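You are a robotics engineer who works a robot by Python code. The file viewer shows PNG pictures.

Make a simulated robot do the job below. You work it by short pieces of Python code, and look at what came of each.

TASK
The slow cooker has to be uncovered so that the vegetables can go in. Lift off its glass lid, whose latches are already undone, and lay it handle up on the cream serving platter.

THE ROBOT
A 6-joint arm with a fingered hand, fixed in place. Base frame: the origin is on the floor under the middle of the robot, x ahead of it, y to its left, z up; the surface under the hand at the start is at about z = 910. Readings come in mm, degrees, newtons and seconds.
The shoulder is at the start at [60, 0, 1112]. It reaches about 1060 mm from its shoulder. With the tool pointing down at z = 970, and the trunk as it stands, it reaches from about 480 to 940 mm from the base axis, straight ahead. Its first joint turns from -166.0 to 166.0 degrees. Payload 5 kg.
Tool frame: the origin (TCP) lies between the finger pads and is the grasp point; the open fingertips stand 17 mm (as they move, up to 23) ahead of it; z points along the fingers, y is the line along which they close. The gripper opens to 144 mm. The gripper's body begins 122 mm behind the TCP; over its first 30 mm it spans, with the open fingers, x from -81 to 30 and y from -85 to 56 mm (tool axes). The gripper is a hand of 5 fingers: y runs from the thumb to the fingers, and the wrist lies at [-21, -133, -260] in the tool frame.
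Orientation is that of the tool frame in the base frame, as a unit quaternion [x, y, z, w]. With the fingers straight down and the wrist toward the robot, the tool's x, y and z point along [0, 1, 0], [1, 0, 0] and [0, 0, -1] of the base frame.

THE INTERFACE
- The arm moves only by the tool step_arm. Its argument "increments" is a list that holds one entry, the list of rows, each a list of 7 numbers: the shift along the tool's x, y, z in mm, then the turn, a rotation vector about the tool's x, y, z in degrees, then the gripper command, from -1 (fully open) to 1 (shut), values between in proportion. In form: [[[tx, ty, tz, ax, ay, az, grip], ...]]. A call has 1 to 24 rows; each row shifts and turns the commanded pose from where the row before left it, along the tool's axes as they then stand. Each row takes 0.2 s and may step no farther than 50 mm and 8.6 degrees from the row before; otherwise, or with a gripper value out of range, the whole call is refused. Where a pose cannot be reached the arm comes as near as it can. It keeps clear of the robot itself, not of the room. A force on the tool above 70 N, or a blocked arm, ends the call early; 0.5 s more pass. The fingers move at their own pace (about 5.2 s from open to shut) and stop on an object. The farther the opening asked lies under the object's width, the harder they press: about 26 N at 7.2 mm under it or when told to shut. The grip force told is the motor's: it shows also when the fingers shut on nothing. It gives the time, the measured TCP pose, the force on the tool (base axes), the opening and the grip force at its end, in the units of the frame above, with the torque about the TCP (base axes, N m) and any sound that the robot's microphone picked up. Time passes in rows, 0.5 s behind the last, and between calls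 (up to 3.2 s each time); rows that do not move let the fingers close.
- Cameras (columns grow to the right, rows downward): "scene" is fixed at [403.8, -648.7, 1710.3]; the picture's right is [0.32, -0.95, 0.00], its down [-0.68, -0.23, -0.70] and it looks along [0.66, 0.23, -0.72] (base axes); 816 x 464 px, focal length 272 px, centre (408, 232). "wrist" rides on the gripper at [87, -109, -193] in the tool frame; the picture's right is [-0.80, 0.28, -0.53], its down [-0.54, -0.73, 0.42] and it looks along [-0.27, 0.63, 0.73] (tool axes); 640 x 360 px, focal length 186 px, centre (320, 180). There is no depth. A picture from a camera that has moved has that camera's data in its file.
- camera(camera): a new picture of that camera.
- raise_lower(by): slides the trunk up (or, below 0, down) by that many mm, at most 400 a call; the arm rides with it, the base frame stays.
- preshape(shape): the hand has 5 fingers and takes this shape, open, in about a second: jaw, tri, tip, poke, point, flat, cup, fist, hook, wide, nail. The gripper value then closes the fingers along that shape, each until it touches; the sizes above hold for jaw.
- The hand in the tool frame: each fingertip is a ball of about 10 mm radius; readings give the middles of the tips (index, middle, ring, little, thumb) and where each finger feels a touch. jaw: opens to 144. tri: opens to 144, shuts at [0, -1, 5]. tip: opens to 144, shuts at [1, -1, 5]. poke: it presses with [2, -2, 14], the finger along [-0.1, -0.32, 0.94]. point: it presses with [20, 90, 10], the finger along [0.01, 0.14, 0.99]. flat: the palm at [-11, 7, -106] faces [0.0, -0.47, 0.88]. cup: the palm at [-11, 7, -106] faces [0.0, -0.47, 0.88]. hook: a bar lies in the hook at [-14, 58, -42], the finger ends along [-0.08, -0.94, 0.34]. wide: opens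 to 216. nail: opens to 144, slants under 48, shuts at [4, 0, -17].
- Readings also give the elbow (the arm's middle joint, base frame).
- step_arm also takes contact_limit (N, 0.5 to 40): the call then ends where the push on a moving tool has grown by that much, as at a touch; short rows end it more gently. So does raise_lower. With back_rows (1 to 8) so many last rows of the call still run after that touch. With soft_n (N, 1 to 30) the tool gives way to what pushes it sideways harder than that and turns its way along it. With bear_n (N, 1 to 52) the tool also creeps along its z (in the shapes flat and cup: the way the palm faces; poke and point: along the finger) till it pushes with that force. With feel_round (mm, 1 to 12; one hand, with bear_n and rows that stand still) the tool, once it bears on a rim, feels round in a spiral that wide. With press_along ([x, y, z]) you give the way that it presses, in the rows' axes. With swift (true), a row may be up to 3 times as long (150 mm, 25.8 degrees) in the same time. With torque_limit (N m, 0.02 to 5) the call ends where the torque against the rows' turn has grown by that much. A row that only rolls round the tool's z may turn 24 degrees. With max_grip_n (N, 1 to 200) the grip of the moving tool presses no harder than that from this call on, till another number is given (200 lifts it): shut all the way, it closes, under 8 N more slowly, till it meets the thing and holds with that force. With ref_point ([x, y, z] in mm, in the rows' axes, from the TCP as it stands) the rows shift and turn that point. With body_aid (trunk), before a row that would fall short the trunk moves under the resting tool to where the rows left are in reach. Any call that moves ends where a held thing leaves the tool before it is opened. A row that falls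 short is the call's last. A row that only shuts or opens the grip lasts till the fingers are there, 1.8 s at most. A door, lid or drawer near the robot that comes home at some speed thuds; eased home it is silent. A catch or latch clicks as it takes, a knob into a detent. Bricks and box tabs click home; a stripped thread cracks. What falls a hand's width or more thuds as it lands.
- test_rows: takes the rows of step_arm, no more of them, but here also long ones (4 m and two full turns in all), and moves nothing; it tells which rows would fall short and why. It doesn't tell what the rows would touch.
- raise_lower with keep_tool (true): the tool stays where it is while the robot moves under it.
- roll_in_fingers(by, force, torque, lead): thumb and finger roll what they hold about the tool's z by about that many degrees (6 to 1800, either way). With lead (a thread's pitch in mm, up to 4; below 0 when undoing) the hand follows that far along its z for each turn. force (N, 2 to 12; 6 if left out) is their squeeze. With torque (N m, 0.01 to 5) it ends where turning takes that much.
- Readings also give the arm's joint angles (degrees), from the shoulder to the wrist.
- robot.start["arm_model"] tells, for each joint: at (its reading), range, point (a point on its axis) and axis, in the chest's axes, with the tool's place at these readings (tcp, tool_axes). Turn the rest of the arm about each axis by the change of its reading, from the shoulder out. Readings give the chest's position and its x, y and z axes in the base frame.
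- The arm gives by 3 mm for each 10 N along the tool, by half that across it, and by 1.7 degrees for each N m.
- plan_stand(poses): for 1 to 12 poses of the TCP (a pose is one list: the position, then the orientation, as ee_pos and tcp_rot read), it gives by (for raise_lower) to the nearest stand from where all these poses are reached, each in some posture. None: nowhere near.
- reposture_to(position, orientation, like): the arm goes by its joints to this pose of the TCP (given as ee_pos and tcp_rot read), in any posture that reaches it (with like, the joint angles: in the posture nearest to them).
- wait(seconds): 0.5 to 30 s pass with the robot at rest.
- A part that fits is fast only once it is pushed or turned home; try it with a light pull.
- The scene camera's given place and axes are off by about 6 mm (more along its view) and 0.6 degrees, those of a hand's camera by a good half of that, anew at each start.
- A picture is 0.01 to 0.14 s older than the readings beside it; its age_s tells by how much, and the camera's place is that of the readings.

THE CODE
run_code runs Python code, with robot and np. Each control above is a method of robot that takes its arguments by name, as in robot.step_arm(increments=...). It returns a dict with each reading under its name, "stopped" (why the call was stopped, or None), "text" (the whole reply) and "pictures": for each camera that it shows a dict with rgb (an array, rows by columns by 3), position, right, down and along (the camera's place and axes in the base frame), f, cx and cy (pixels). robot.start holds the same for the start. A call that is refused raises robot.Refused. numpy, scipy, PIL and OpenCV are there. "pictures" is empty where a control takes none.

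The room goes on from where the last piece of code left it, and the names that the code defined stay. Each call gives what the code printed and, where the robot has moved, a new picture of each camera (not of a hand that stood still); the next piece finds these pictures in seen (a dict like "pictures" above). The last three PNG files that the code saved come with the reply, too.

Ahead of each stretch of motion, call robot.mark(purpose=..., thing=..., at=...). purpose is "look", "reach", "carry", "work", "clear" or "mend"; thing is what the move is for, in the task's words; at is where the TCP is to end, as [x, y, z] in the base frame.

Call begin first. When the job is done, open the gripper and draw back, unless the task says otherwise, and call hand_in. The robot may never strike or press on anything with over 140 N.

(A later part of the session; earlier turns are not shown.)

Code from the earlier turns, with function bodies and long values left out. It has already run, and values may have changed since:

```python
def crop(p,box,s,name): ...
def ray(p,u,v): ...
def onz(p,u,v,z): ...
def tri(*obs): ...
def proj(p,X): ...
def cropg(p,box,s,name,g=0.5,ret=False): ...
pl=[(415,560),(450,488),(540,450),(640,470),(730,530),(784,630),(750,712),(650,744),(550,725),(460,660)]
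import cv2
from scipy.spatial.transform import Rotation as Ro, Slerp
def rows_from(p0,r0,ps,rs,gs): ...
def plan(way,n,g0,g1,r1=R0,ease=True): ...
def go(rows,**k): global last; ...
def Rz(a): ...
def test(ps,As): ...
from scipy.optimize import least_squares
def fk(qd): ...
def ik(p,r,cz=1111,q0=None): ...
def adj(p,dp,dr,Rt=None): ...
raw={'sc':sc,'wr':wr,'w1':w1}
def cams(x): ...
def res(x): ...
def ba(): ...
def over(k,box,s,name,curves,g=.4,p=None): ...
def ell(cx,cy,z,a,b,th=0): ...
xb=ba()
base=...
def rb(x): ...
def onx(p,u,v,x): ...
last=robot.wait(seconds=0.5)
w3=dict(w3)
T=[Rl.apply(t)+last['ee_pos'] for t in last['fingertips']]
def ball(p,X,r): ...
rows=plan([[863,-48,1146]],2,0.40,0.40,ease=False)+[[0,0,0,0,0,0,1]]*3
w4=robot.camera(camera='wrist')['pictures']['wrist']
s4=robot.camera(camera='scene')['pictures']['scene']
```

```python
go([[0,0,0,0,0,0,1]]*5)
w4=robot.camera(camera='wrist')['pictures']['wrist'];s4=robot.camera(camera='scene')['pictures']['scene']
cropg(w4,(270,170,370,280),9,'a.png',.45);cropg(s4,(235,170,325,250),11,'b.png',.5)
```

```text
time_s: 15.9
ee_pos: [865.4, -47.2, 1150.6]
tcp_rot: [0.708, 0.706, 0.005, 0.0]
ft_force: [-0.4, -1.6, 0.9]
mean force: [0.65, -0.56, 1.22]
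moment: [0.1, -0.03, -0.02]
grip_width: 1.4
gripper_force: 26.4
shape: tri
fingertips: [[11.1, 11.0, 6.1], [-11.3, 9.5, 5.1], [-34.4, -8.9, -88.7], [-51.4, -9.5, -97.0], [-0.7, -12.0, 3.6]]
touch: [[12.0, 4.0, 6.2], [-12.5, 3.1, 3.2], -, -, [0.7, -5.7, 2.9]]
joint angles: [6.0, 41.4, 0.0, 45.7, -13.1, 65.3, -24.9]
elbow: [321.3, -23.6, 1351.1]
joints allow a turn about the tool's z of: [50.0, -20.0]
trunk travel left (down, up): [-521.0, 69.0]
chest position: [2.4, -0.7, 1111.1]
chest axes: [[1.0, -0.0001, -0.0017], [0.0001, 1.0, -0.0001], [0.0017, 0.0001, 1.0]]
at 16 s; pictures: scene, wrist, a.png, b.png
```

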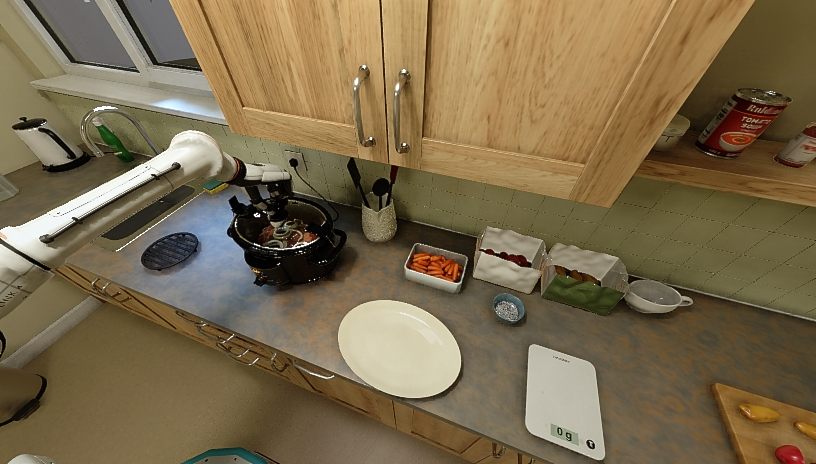

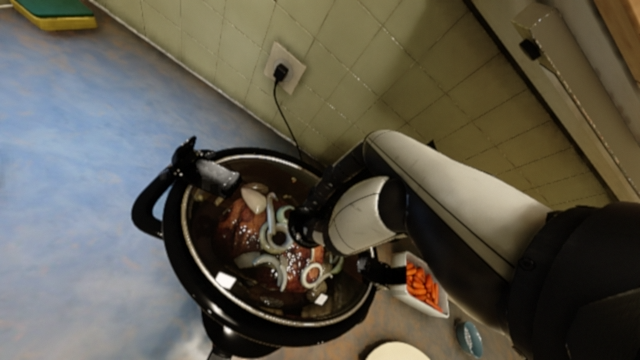

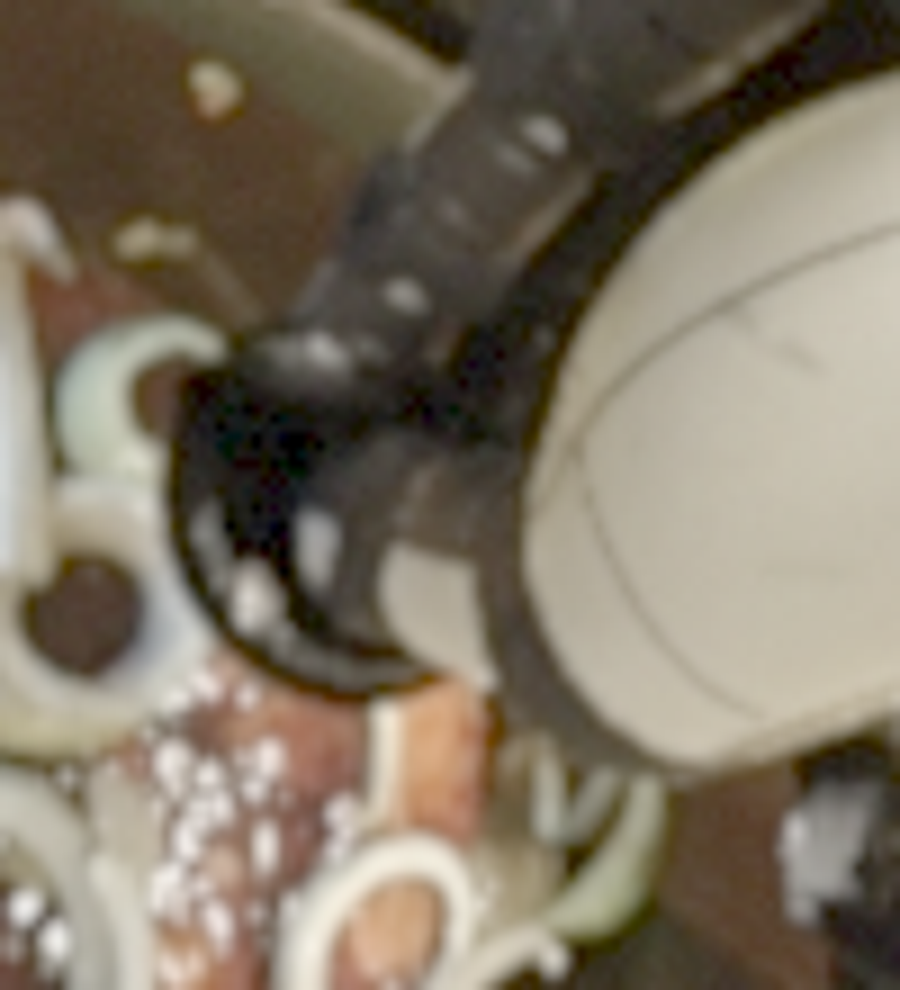

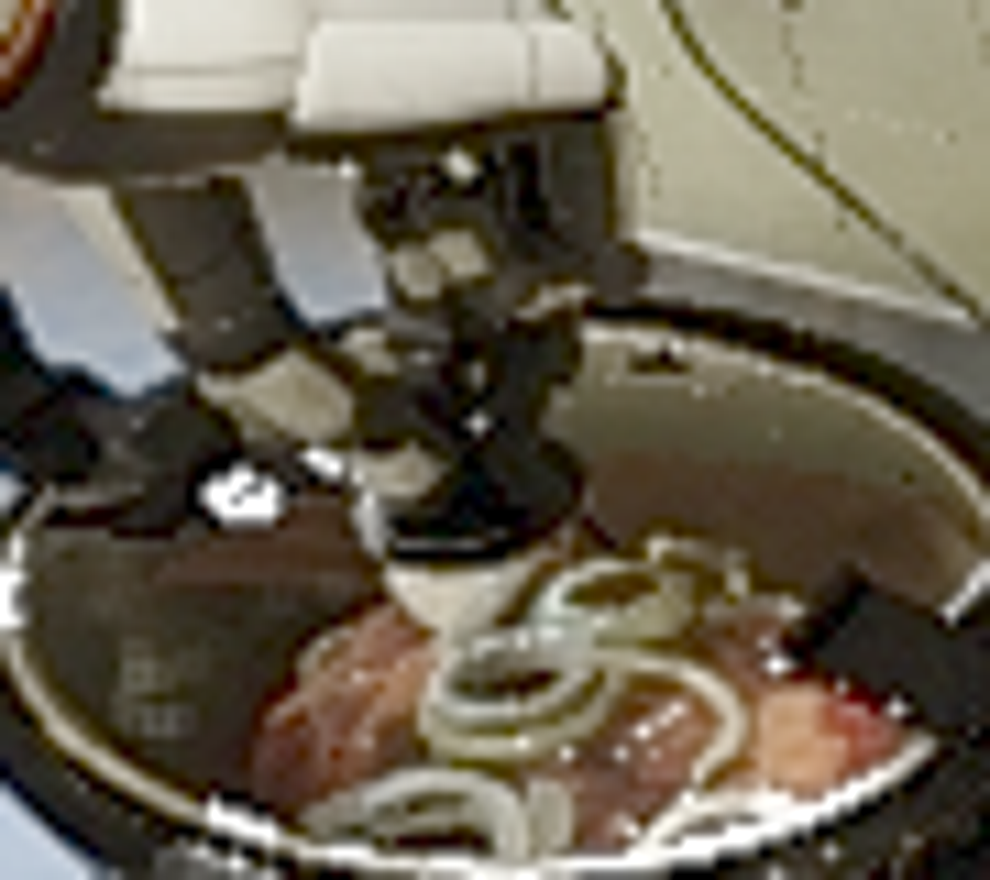

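```python
robot.mark(purpose='carry',thing='glass lid',at=[682,-519,985])
g0=dict(last)
go([[0,-0.3,-z,0,0,0,1] for z in (2,3,4,5,5,3)]+[[0,0,0,0,0,0,1]]*2)
w5=robot.camera(camera='wrist')['pictures']['wrist'];s5=robot.camera(camera='scene')['pictures']['scene']
cropg(w4,(120,120,420,360),3,'a.png',.5);cropg(w5,(120,120,420,360),3,'b.png',.5);cropg(s5,(205,140,365,295),7,'c.png',.55)
```

```text
time_s: 17.7
ee_pos: [864.3, -46.4, 1171.8]
tcp_rot: [0.707, 0.707, 0.003, 0.001]
ft_force: [-0.2, 0.4, -9.1]
mean force: [0.25, -0.41, -7.94]
moment: [0.01, 0.03, 0.02]
grip_width: 1.4
gripper_force: 25.8
shape: tri
fingertips: [[11.1, 11.0, 6.1], [-11.3, 9.5, 5.1], [-36.7, -7.3, -92.5], [-52.8, -7.9, -99.6], [-0.7, -12.0, 3.6]]
touch: [[12.5, 2.7, 4.8], [-11.7, 3.4, 2.6], -, -, [1.2, -6.0, 2.2]]
joint angles: [5.9, 42.2, 0.0, 41.1, -14.9, 69.9, -26.0]
elbow: [327.1, -24.4, 1346.0]
joints allow a turn about the tool's z of: [50.0, -20.0]
trunk travel left (down, up): [-521.0, 69.0]
chest position: [2.8, 0.4, 1110.5]
chest axes: [[1.0, 0.0, -0.0024], [0.0, 1.0, -0.0002], [0.0024, 0.0002, 1.0]]
at 18 s; pictures: scene, wrist, a.png, b.png, c.png
```

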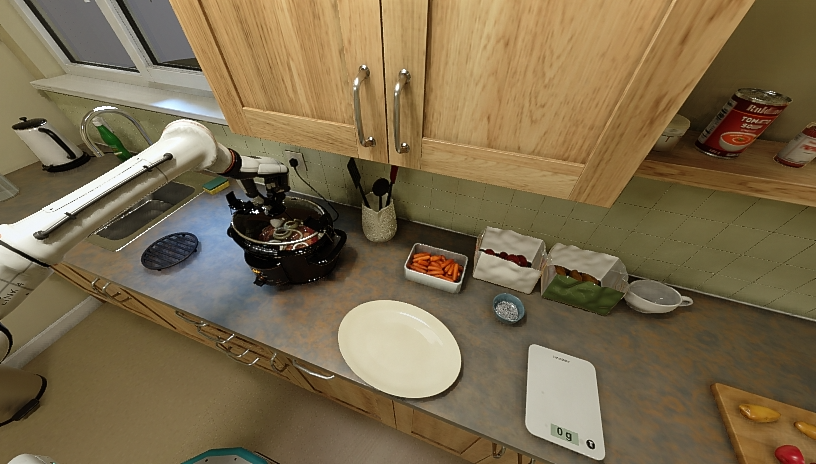

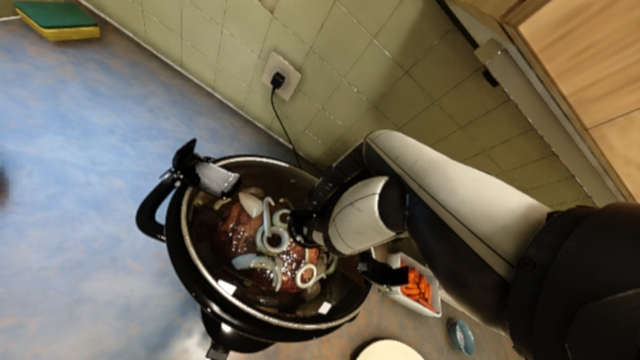

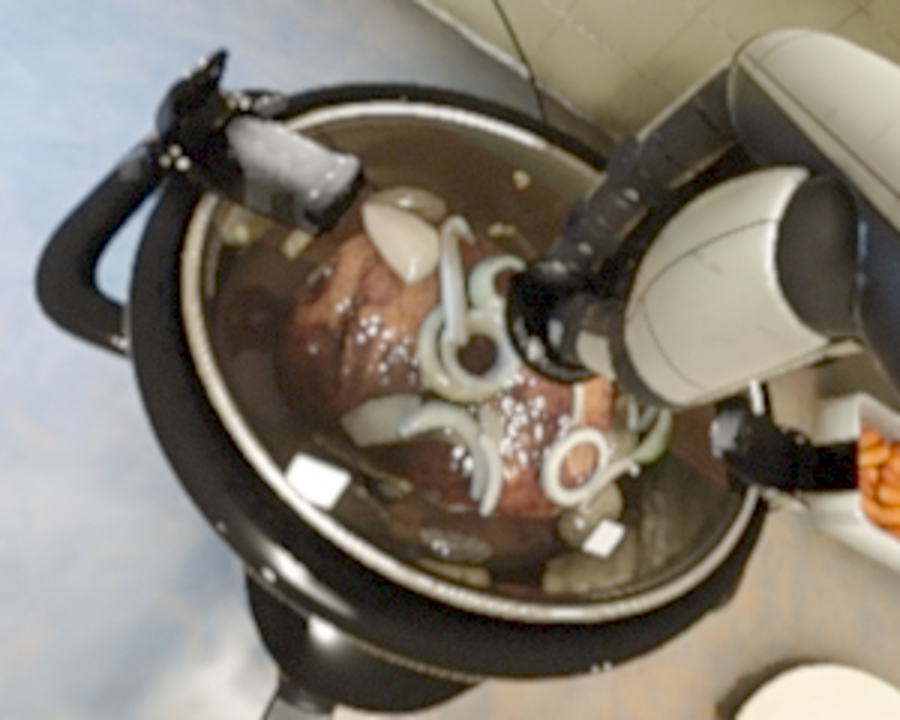

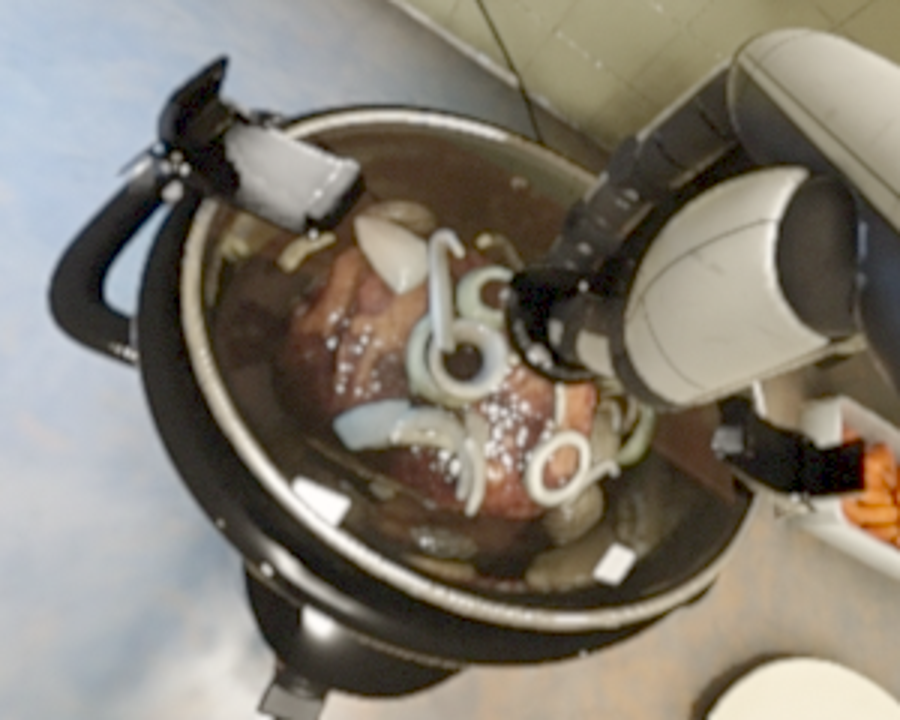

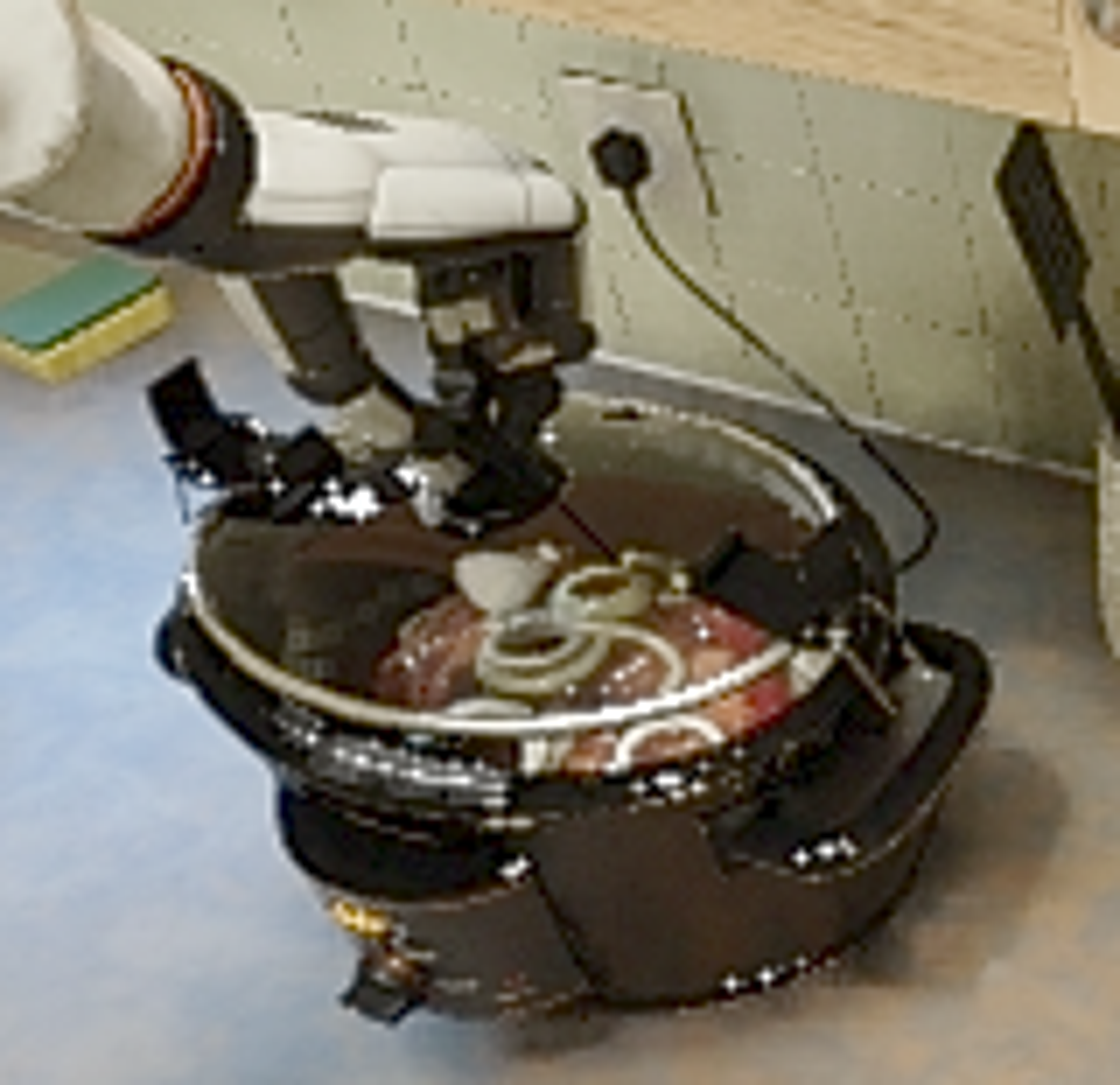

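```python
raw['w3']=w3
known=[(T[1],{'sc':(235+572/11,170+392/11),'w3':(270+512/9,170+322/9)},2.0),(T[0],{'sc':(235+497/11,170+370/11),'w3':(270+385/9,170+245/9)},2.0)]
plat={'sc':[(200+u/3,150+v/3) for u,v in pl],
 'wr':[(330+u/9,235+v/9) for u,v in[(120,385),(170,490),(250,600),(340,690),(440,745),(540,760),(630,725),(690,630),(703,520),(680,400),(630,290),(560,195)]],
 'w1':[(325+u/9,290+v/9) for u,v in[(110,600),(115,470),(160,335),(240,215),(340,155),(430,138),(540,160),(660,230),(780,355),(860,480),(915,615)]]}
def res2(x):
    C=cams(x);r=[res(x[:-6])]
    for X,f,sd in known:
        for k,uv in f.items(): r.append((proj(C[k],X)-uv)/(0.8 if k=='sc' else 2))
    for k,p in base.items(): r.append(np.array([np.linalg.norm(onz(C[k],u,v,1126)[:2]-[864,-47.5])-28.5 for u,v in p])/(2.5))
    cx,cy,z,a,b,th=x[-6:]
    for k,pts in plat.items():
        X=np.array([onz(C[k],u,v,z)[:2] for u,v in pts])-[cx,cy]
        c,s=np.cos(np.radians(th)),np.sin(np.radians(th));X=X@np.array([[c,-s],[s,c]])
        e=np.hypot(X[:,0]/a,X[:,1]/b);r.append((e-1)*np.linalg.norm(X,axis=1)/2.5)
    return np.concatenate(r)
s=least_squares(res2,np.r_[xb,683,-519,928,124,181,-6],loss='soft_l1');x2=s.x
sd=np.sqrt(np.diag(np.linalg.inv(s.jac.T@s.jac)))
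print(x2[:18].round(2),x2[-6:].round(1),sd[-6:].round(1),s.cost,x2[18:21]);C=cams(x2)
print('bail top/tip at rest',onx(C['sc'],300+395/15,200+540/15,848),onx(C['sc'],300+530/15,200+710/15,848))
print('bail top/tip now',onx(C['sc'],205+835/7,140+640/7,848),onx(C['sc'],205+895/7,140+716/7,848))
print('carrot box',[onz(C['sc'],200+u/3,150+v/3,965).round() for u,v in[(615,345),(775,405),(645,280)]])
print('cooker handle',onz(C['sc'],300+690/15,200+560/15,1055).round())
way=[[850,-47,1198],[790,-75,1215],[720,-230,1205],[688,-450,1160],[682,-517,1080],[682,-519,1025]]
rows=plan(way,24,1,1,Rz(-6));print(np.round(np.linalg.norm(np.array(rows)[:,:3],axis=1)))
print(robot.test_rows(increments=[rows])['text'])
```

```text
[   0.28    1.04   -6.93    0.02   -0.08    0.83    0.9    -3.96  -10.6
    0.02    0.27   -0.11  864.02  -46.62 1095.67  109.1   154.31   -0.26] [ 687.3 -517.   934.1  126.7  181.5   -3.3] [2.1 3.  2.8 0.9 1.4 0.8] 45.14237949729028 [ 872.23271364  -10.58339923 1387.76153463]
bail top/tip at rest [ 848.  -229.2 1111.3] [ 848.  -250.4 1067.9]
bail top/tip now [ 848.  -226.9 1130.1] [ 848.  -246.6 1089.7]
carrot box [array([ 930., -449.,  965.]), array([ 913., -636.,  965.]), array([1035., -449.,  965.])]
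cooker handle [ 907. -253. 1055.]
[ 4. 11. 14. 18. 28. 28. 29. 35. 41. 42. 40. 42. 43. 42. 39. 34. 32. 36.
 31. 23. 20. 16. 10.  4.]
every row is in reach
fingertips at the last pose, as now bent (base frame): [[692.0, -509.0, 1019.0], [689.0, -532.0, 1020.0], [670.0, -555.0, 1118.0], [668.0, -572.0, 1125.0], [669.0, -518.0, 1021.0]]
at 18 s; pictures: scene, wrist
```

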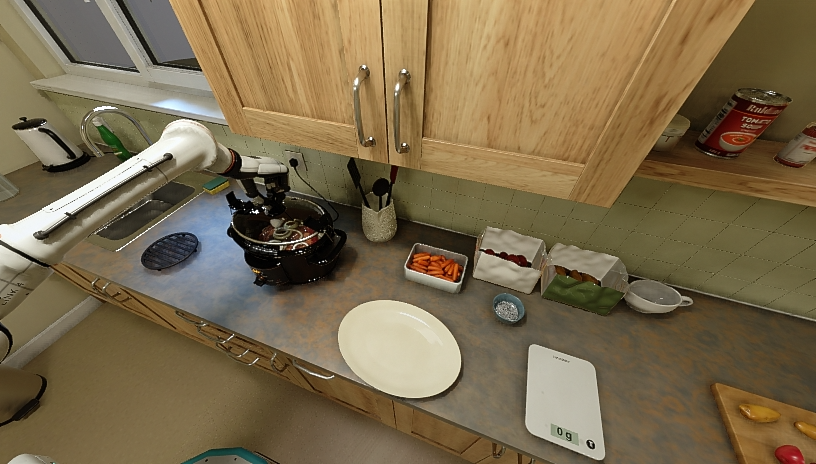

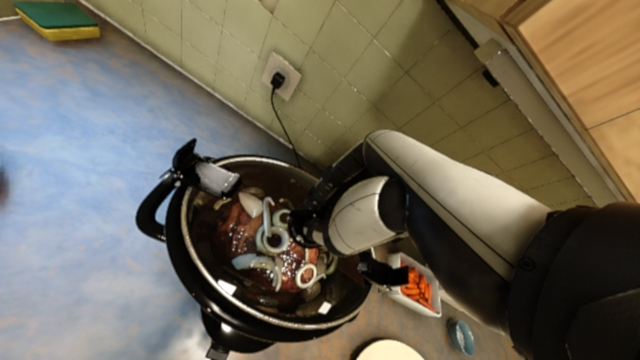

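```python
robot.mark(purpose='carry',thing='glass lid to the cream serving platter',at=[686,-518,985])
way=[[850,-47,1198],[790,-72,1220],[720,-230,1208],[690,-450,1160],[686,-516,1080],[686,-518,1030]]
rows=plan(way,24,1,1,Rz(-5))
t=robot.test_rows(increments=[rows])['text'];print(t)
if t.startswith('every'):
    go(rows)
    w6=robot.camera(camera='wrist')['pictures']['wrist'];s6=robot.camera(camera='scene')['pictures']['scene']
    cropg(w6,(120,110,440,360),4,'a.png',.9);cropg(s6,(300,260,500,420),6,'b.png',.8)
```

```text
every row is in reach
fingertips at the last pose, as now bent (base frame): [[695.0, -507.0, 1024.0], [693.0, -530.0, 1025.0], [674.0, -554.0, 1123.0], [672.0, -571.0, 1130.0], [672.0, -517.0, 1026.0]]
time_s: 23.5
ee_pos: [684.3, -519.9, 1030.1]
tcp_rot: [0.738, 0.675, -0.002, -0.001]
ft_force: [0.0, 0.9, -8.6]
moment: [0.05, -0.01, -0.03]
grip_width: 0.0
gripper_force: 26.2
shape: tri
fingertips: [[11.1, 11.0, 6.1], [-11.8, 9.7, 6.1], [-34.6, -6.2, -93.1], [-52.8, -7.9, -99.6], [-0.7, -12.0, 3.6]]
touch: [[12.1, 3.1, 4.4], [-12.7, 3.0, 3.2], -, -, [0.9, -6.4, 2.6]]
joint angles: [47.1, 52.6, 0.0, 43.3, 9.4, 68.4, -70.3]
elbow: [265.2, -223.3, 1295.8]
joints allow a turn about the tool's z of: [100.0, -10.0]
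trunk travel left (down, up): [-521.0, 69.0]
chest position: [2.3, -1.6, 1110.7]
chest axes: [[1.0, 0.0, -0.0017], [0.0, 1.0, 0.0015], [0.0017, -0.0015, 1.0]]
at 24 s; pictures: scene, wrist, a.png, b.png
```

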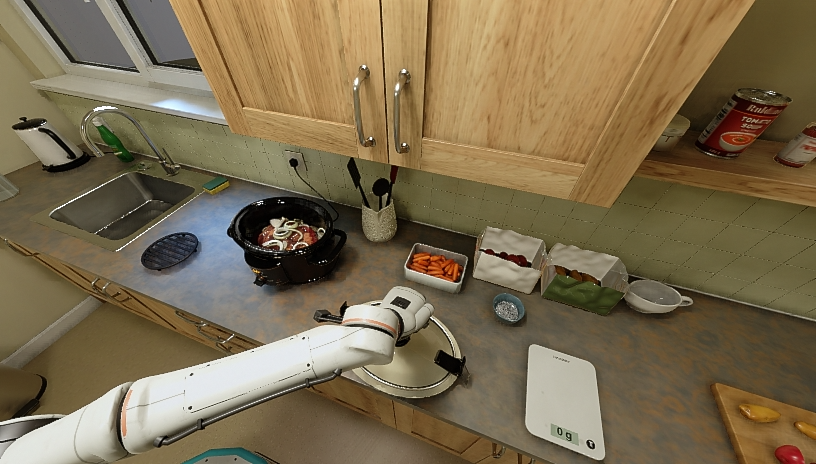

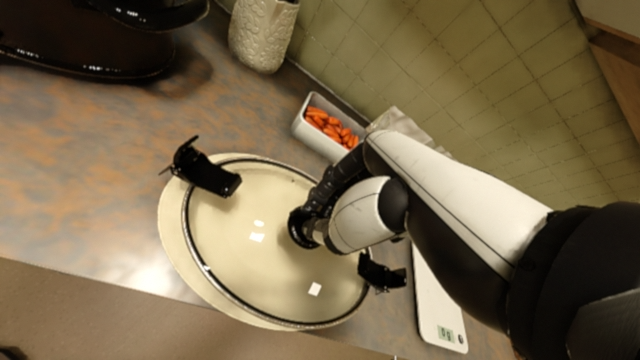

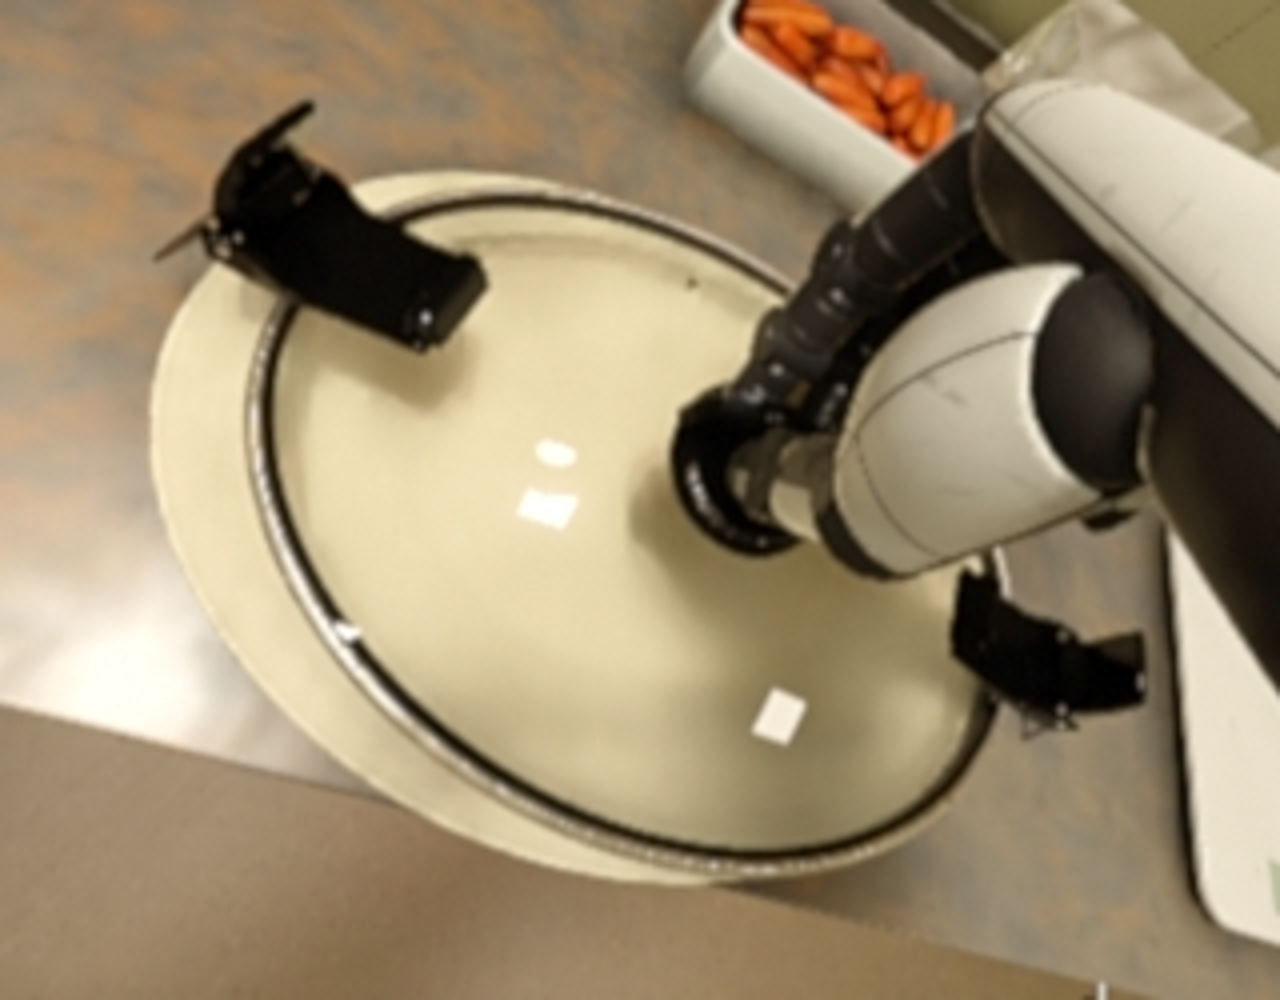

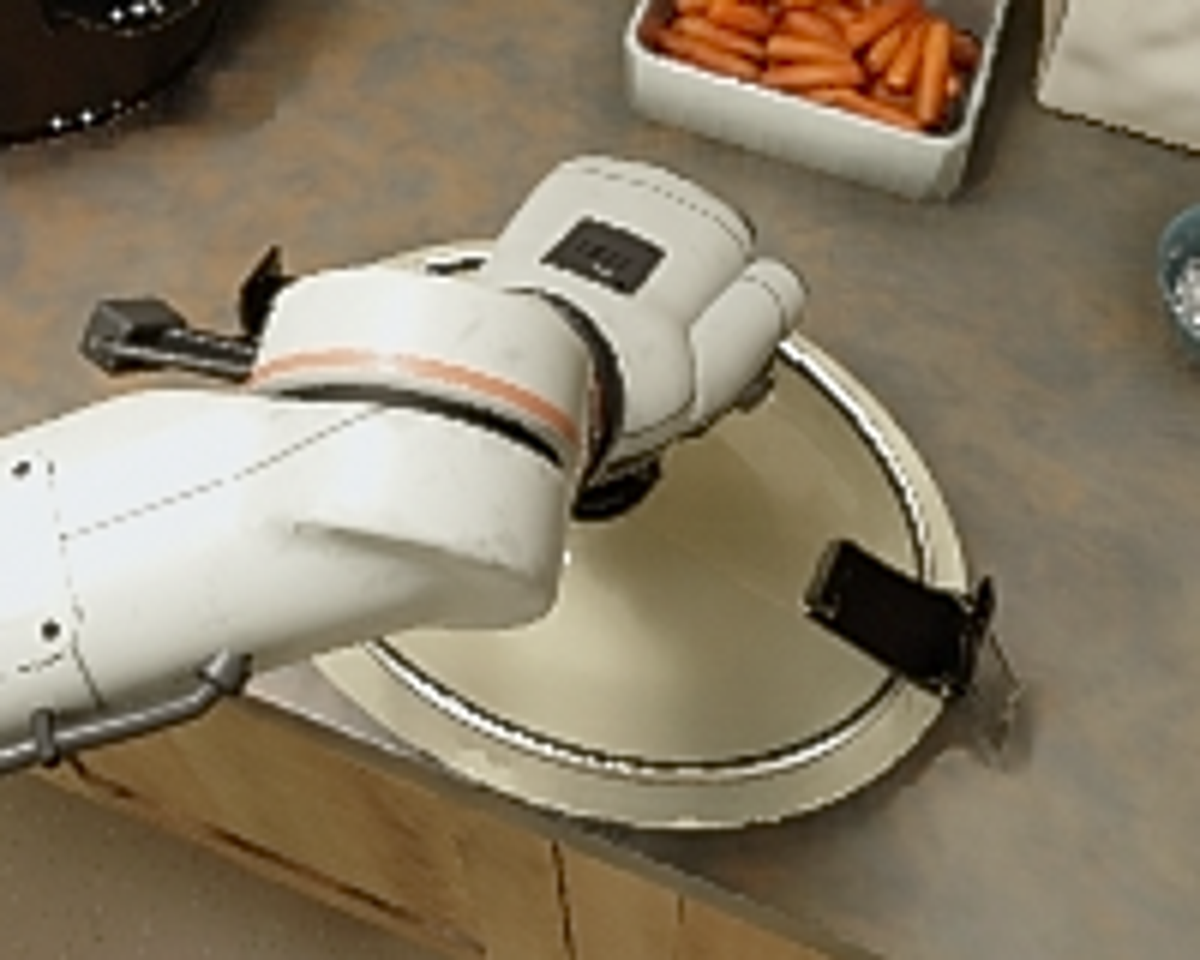

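```python
Rl=Ro.from_quat(last['tcp_rot'])
pw=[(120+u/4,110+v/4) for u,v in[(205,272),(168,335),(151,420),(165,515),(210,615),(280,710),(380,795),(480,845),(580,876),(680,885),(370,180),(440,171),(510,174)]]
lw=[(120+u/4,110+v/4) for u,v in[(272,320),(252,400),(265,500),(310,595),(390,700),(490,783),(600,838),(720,867),(830,862),(910,825),(440,196),(520,190),(610,205),(700,237),(770,275)]]
ps=[(300+u/6,260+v/6) for u,v in[(320,665),(400,735),(500,790),(600,820),(700,828),(800,812),(890,765),(945,705),(967,580),(940,490),(885,405),(820,340),(450,243)]]
ls=[(300+u/6,260+v/6) for u,v in[(375,653),(430,700),(520,748),(620,772),(720,776),(810,755),(880,705),(930,570),(912,490),(860,412),(790,347)]]
def fe(p,pts,z): return np.round(np.hstack(cv2.fitEllipse(np.array([onz(p,u,v,z)[:2] for u,v in pts],np.float32))),1)
for x in (xb,x2):
    W=adj(w6,x[6:9],x[9:12],Rl);Sc=adj(s6,x[:3],x[3:6]);zl=x[14]-1150.6+1030.1
    for z in (925,933): print('platter',z,fe(W,pw,z),fe(Sc,ps+plat['sc'],z))
    print('lid',zl.round(),fe(W,lw,zl),fe(Sc,ls,zl))
Wc=adj(w6,x2[6:9],x2[9:12],Rl);Sc=adj(s6,x2[:3],x2[3:6])
cv=[(ell(*x2[-6:]),'red'),(ell(683,-519.5,975,109,154,-5),'cyan')]
over(None,(120,110,440,360),4,'a.png',cv,.9,p=Wc);over(None,(300,260,500,420),6,'b.png',cv,.9,p=Sc)
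```

```text
platter 925 [ 691.2 -514.5  253.8  360.5  174.5] [ 687.  -522.2  252.2  363.2  175.7]
platter 933 [ 688.3 -512.   247.   350.8  174.5] [ 684.1 -523.5  249.6  359.4  175.7]
lid 966.0 [ 681.2 -521.   210.2  309.9  172.6] [ 676.2 -531.8  213.8  302.6  176.7]
platter 925 [ 690.4 -514.2  261.2  370.6  174.3] [ 690.3 -515.4  253.8  365.3  175.9]
platter 933 [ 687.5 -511.8  254.4  360.9  174.3] [ 687.4 -516.8  251.2  361.6  175.9]
lid 975.0 [ 677.  -518.   209.5  308.5  172.3] [ 675.9 -526.9  212.4  300.5  177. ]
at 24 s; pictures: a.png, b.png
```

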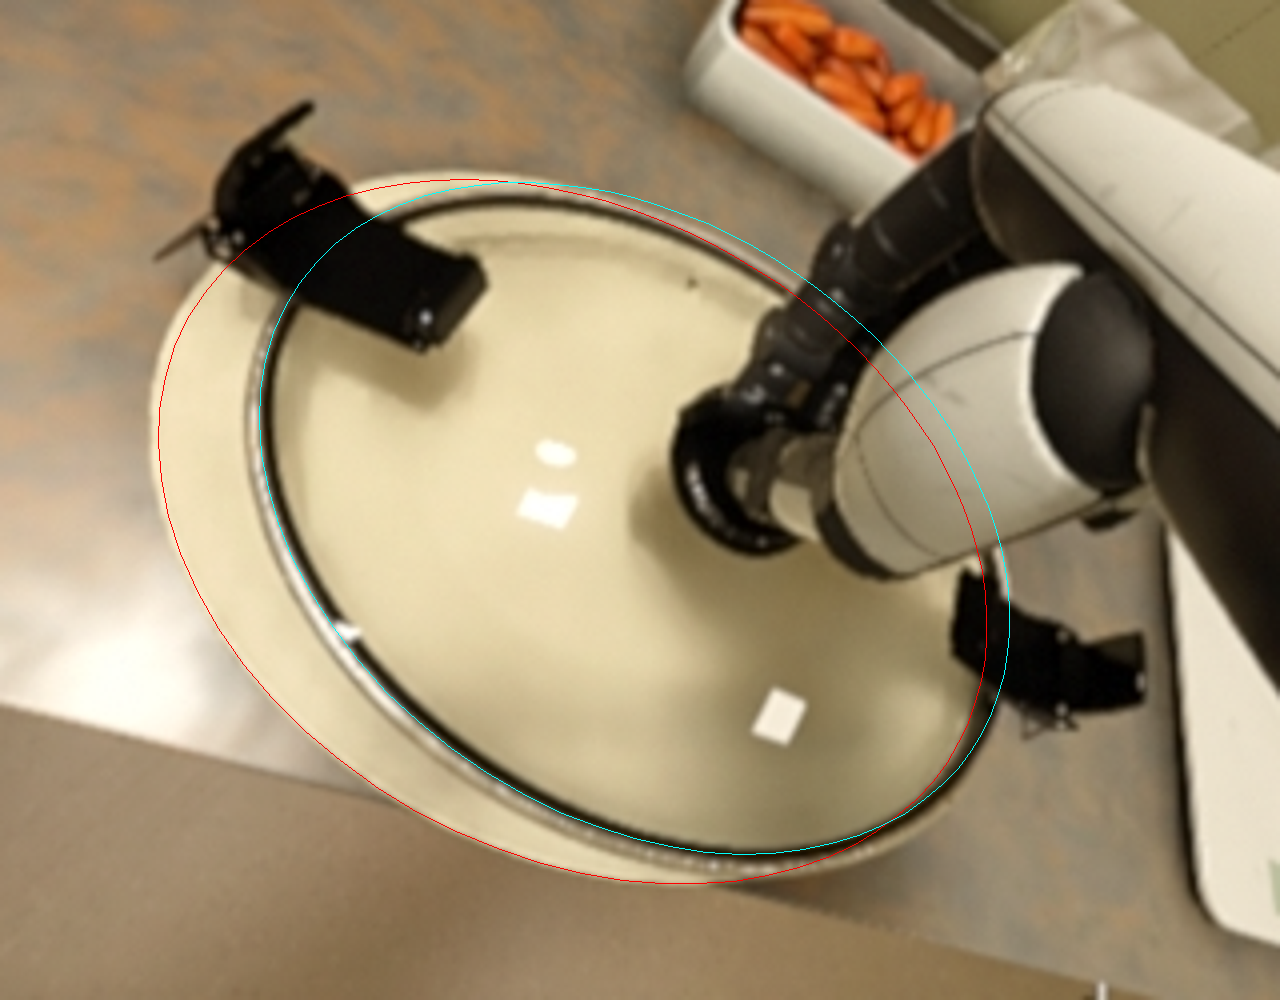

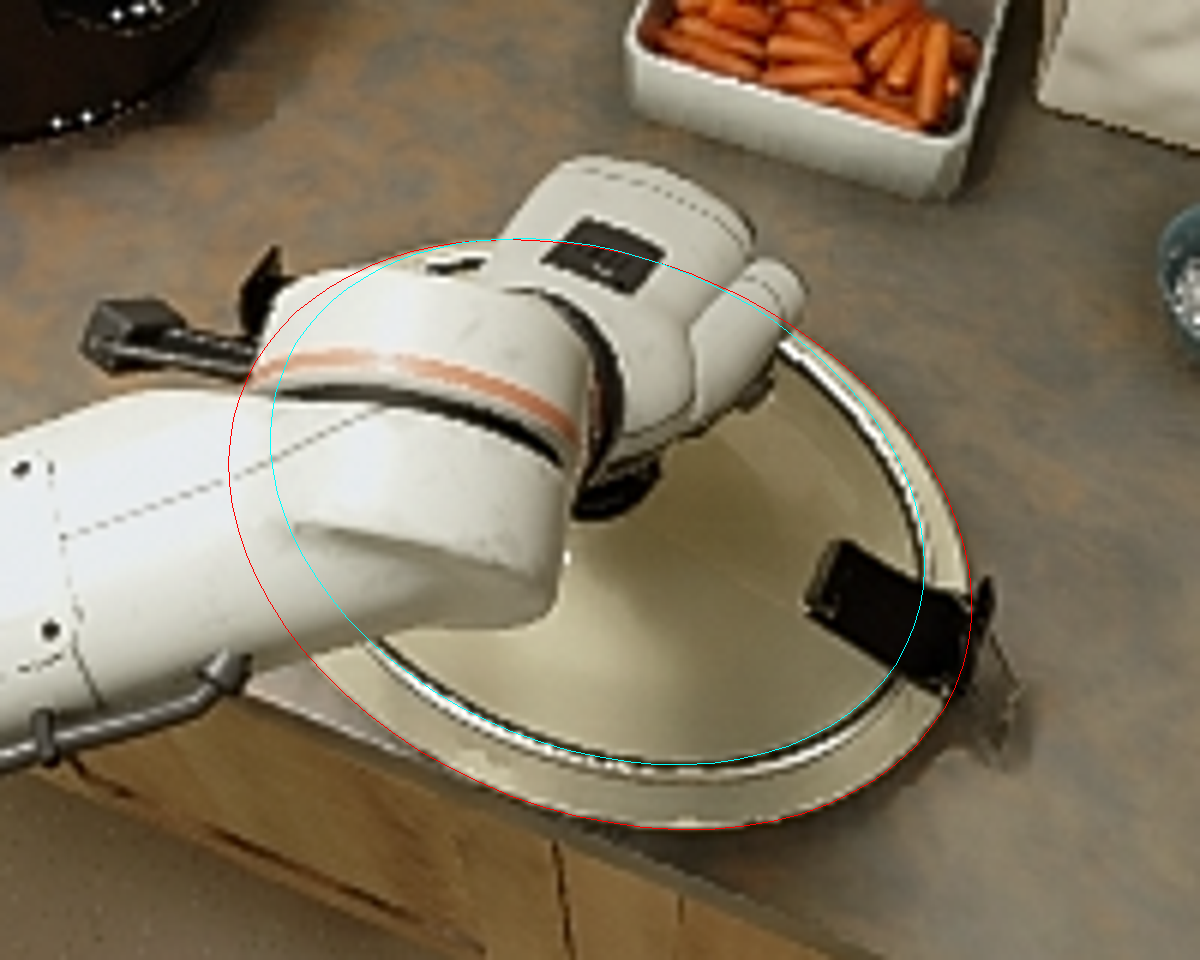

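```python
robot.mark(purpose='carry',thing='glass lid onto the cream serving platter',at=[691,-514,985])
rows=plan([[690.5,-514.5,1010],[690.5,-514.5,995],[690.5,-514.5,972]],16,1,1,Rz(-4.5),ease=False)
go(rows,contact_limit=6)
w7=robot.camera(camera='wrist')['pictures']['wrist'];s7=robot.camera(camera='scene')['pictures']['scene']
cropg(w7,(120,110,440,360),4,'a.png',.9);cropg(s7,(300,260,500,420),6,'b.png',.8)
```

```text
time_s: 26.2
ee_pos: [691.4, -513.2, 1001.1]
tcp_rot: [0.735, 0.678, 0.003, -0.001]
ft_force: [-0.5, -0.1, -6.4]
moment: [0.06, 0.02, 0.0]
grip_width: 0.0
gripper_force: 26.1
shape: tri
fingertips: [[11.1, 11.0, 6.1], [-11.8, 9.7, 6.1], [-34.6, -6.2, -93.1], [-52.8, -7.9, -99.6], [-0.7, -12.0, 3.6]]
touch: [[11.6, 2.9, 5.2], [-13.0, 2.7, 2.8], -, -, [1.0, -6.6, 3.6]]
joint angles: [46.7, 53.5, 0.0, 45.8, 12.1, 64.8, -71.3]
elbow: [270.5, -224.1, 1291.3]
joints allow a turn about the tool's z of: [100.0, -10.0]
trunk travel left (down, up): [-521.0, 69.0]
chest position: [2.1, -1.6, 1110.7]
chest axes: [[1.0, 0.0, -0.0015], [0.0, 1.0, 0.0015], [0.0015, -0.0015, 1.0]]
stopped in row 11: the force on the tool changed by as much as was asked; the commanded pose now lies on the row's line, as far along as the tool got
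at 26 s; pictures: scene, wrist, a.png, b.png
```

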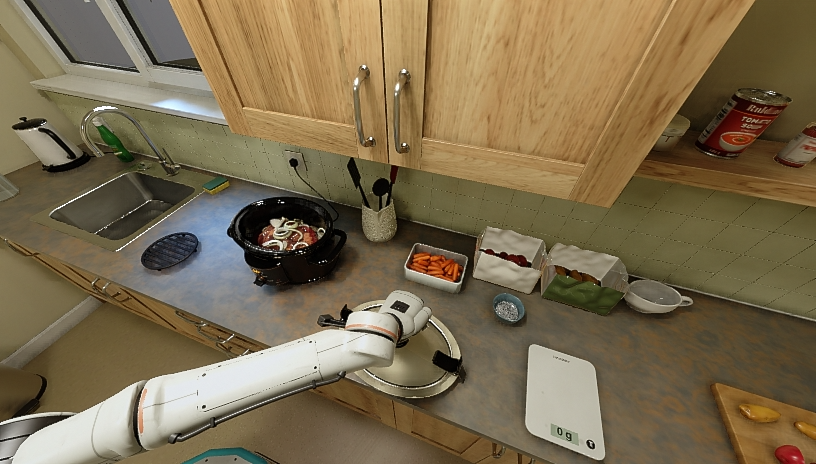

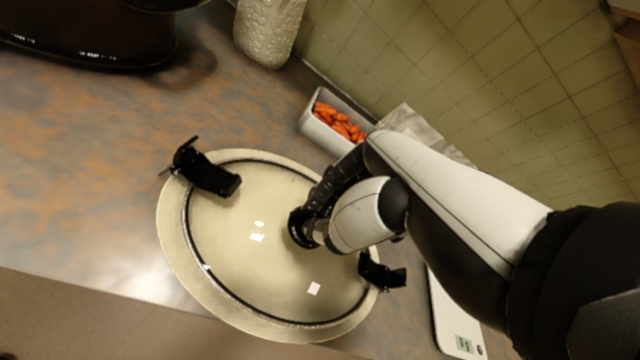

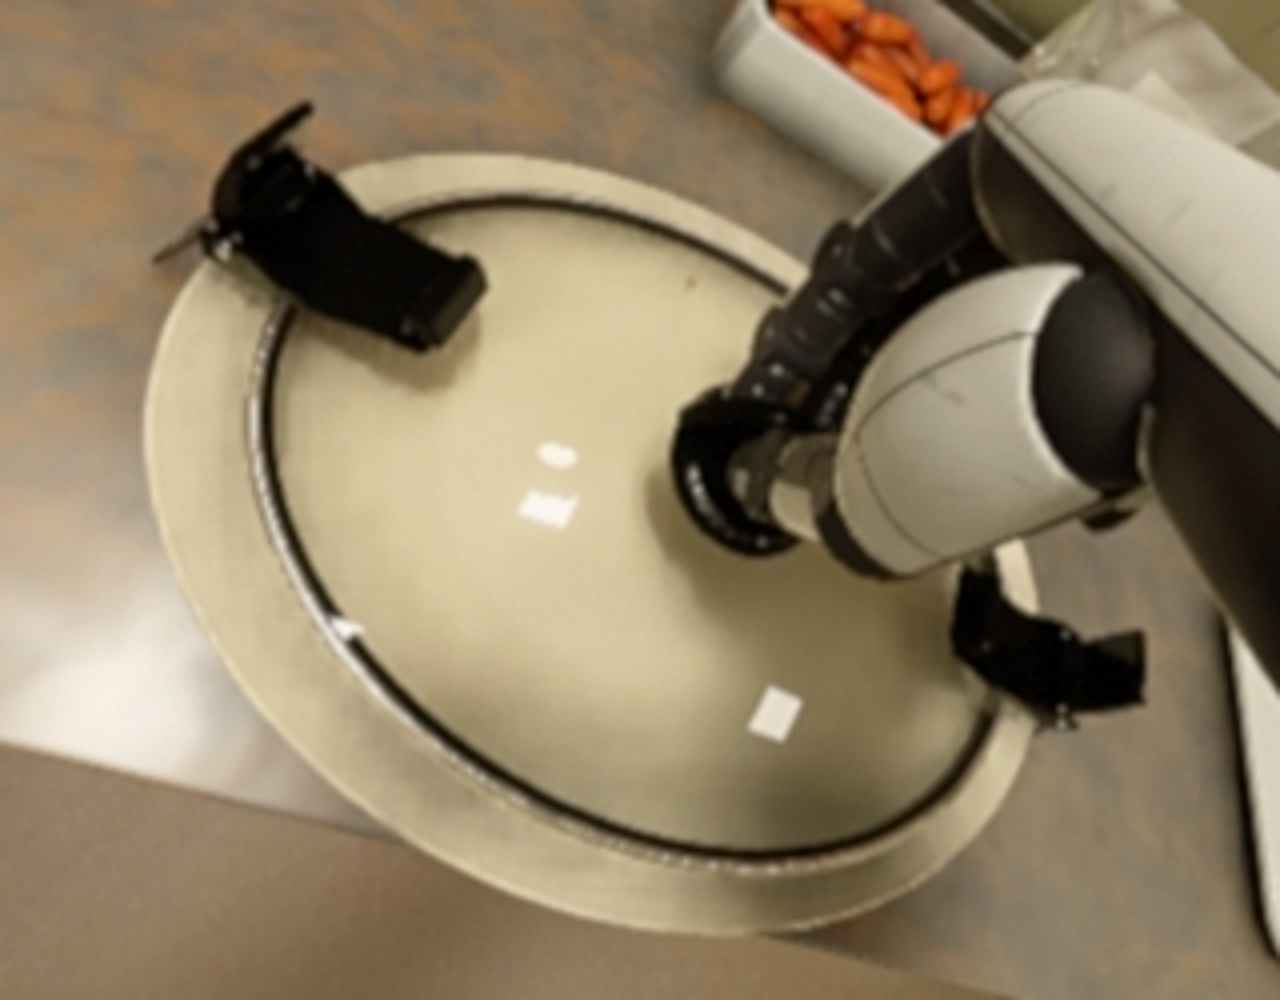

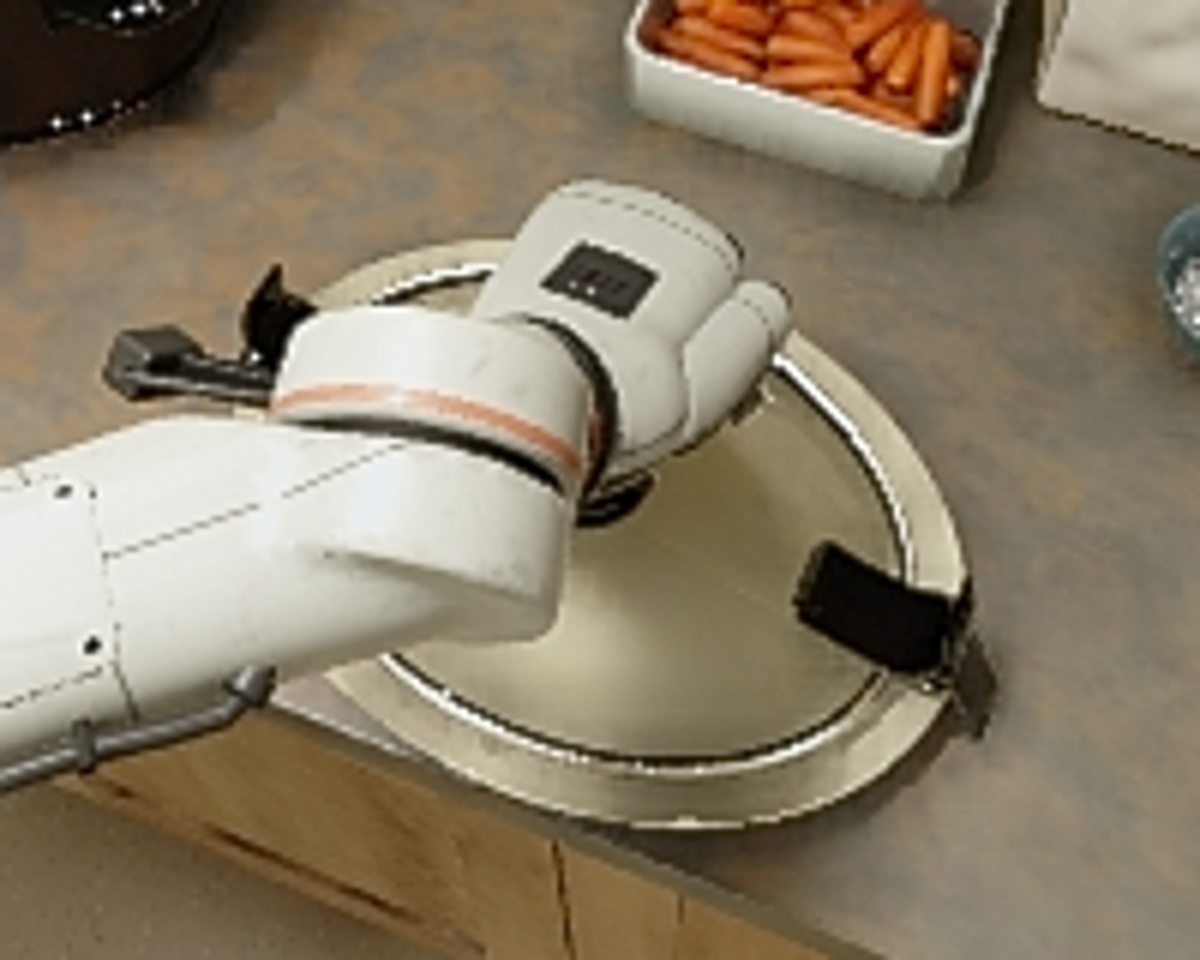

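```python
go([[0,0,0.8,0,0,0,1]]*12,contact_limit=9)
w8=robot.camera(camera='wrist')['pictures']['wrist'];s8=robot.camera(camera='scene')['pictures']['scene']
cropg(w8,(120,110,440,360),4,'a.png',.9);cropg(s8,(420,335,480,395),15,'b.png',.6);cropg(w8,(145,125,225,205),12,'c.png',.6)
```

```text
time_s: 28.1
ee_pos: [689.5, -513.0, 1000.1]
tcp_rot: [0.736, 0.677, 0.003, -0.001]
ft_force: [0.3, 1.1, -4.7]
moment: [0.05, -0.01, -0.03]
grip_width: 0.0
gripper_force: 25.7
shape: tri
fingertips: [[11.1, 11.0, 6.1], [-11.8, 9.7, 6.1], [-34.6, -6.2, -93.1], [-52.8, -7.9, -99.6], [-0.7, -12.0, 3.6]]
touch: [[12.5, 3.6, 5.0], [-11.6, 3.6, 3.2], -, -, [0.7, -7.1, 3.9]]
joint angles: [46.7, 53.4, 0.0, 46.0, 12.2, 64.7, -71.3]
elbow: [271.8, -222.9, 1290.4]
joints allow a turn about the tool's z of: [100.0, -10.0]
trunk travel left (down, up): [-521.0, 69.0]
chest position: [2.1, -1.4, 1110.6]
chest axes: [[1.0, 0.0001, -0.0015], [-0.0001, 1.0, 0.0014], [0.0015, -0.0014, 1.0]]
stopped in row 7: the force on the tool changed by as much as was asked; the commanded pose now lies on the row's line, as far along as the tool got
at 28 s; pictures: scene, wrist, a.png, b.png, c.png
```

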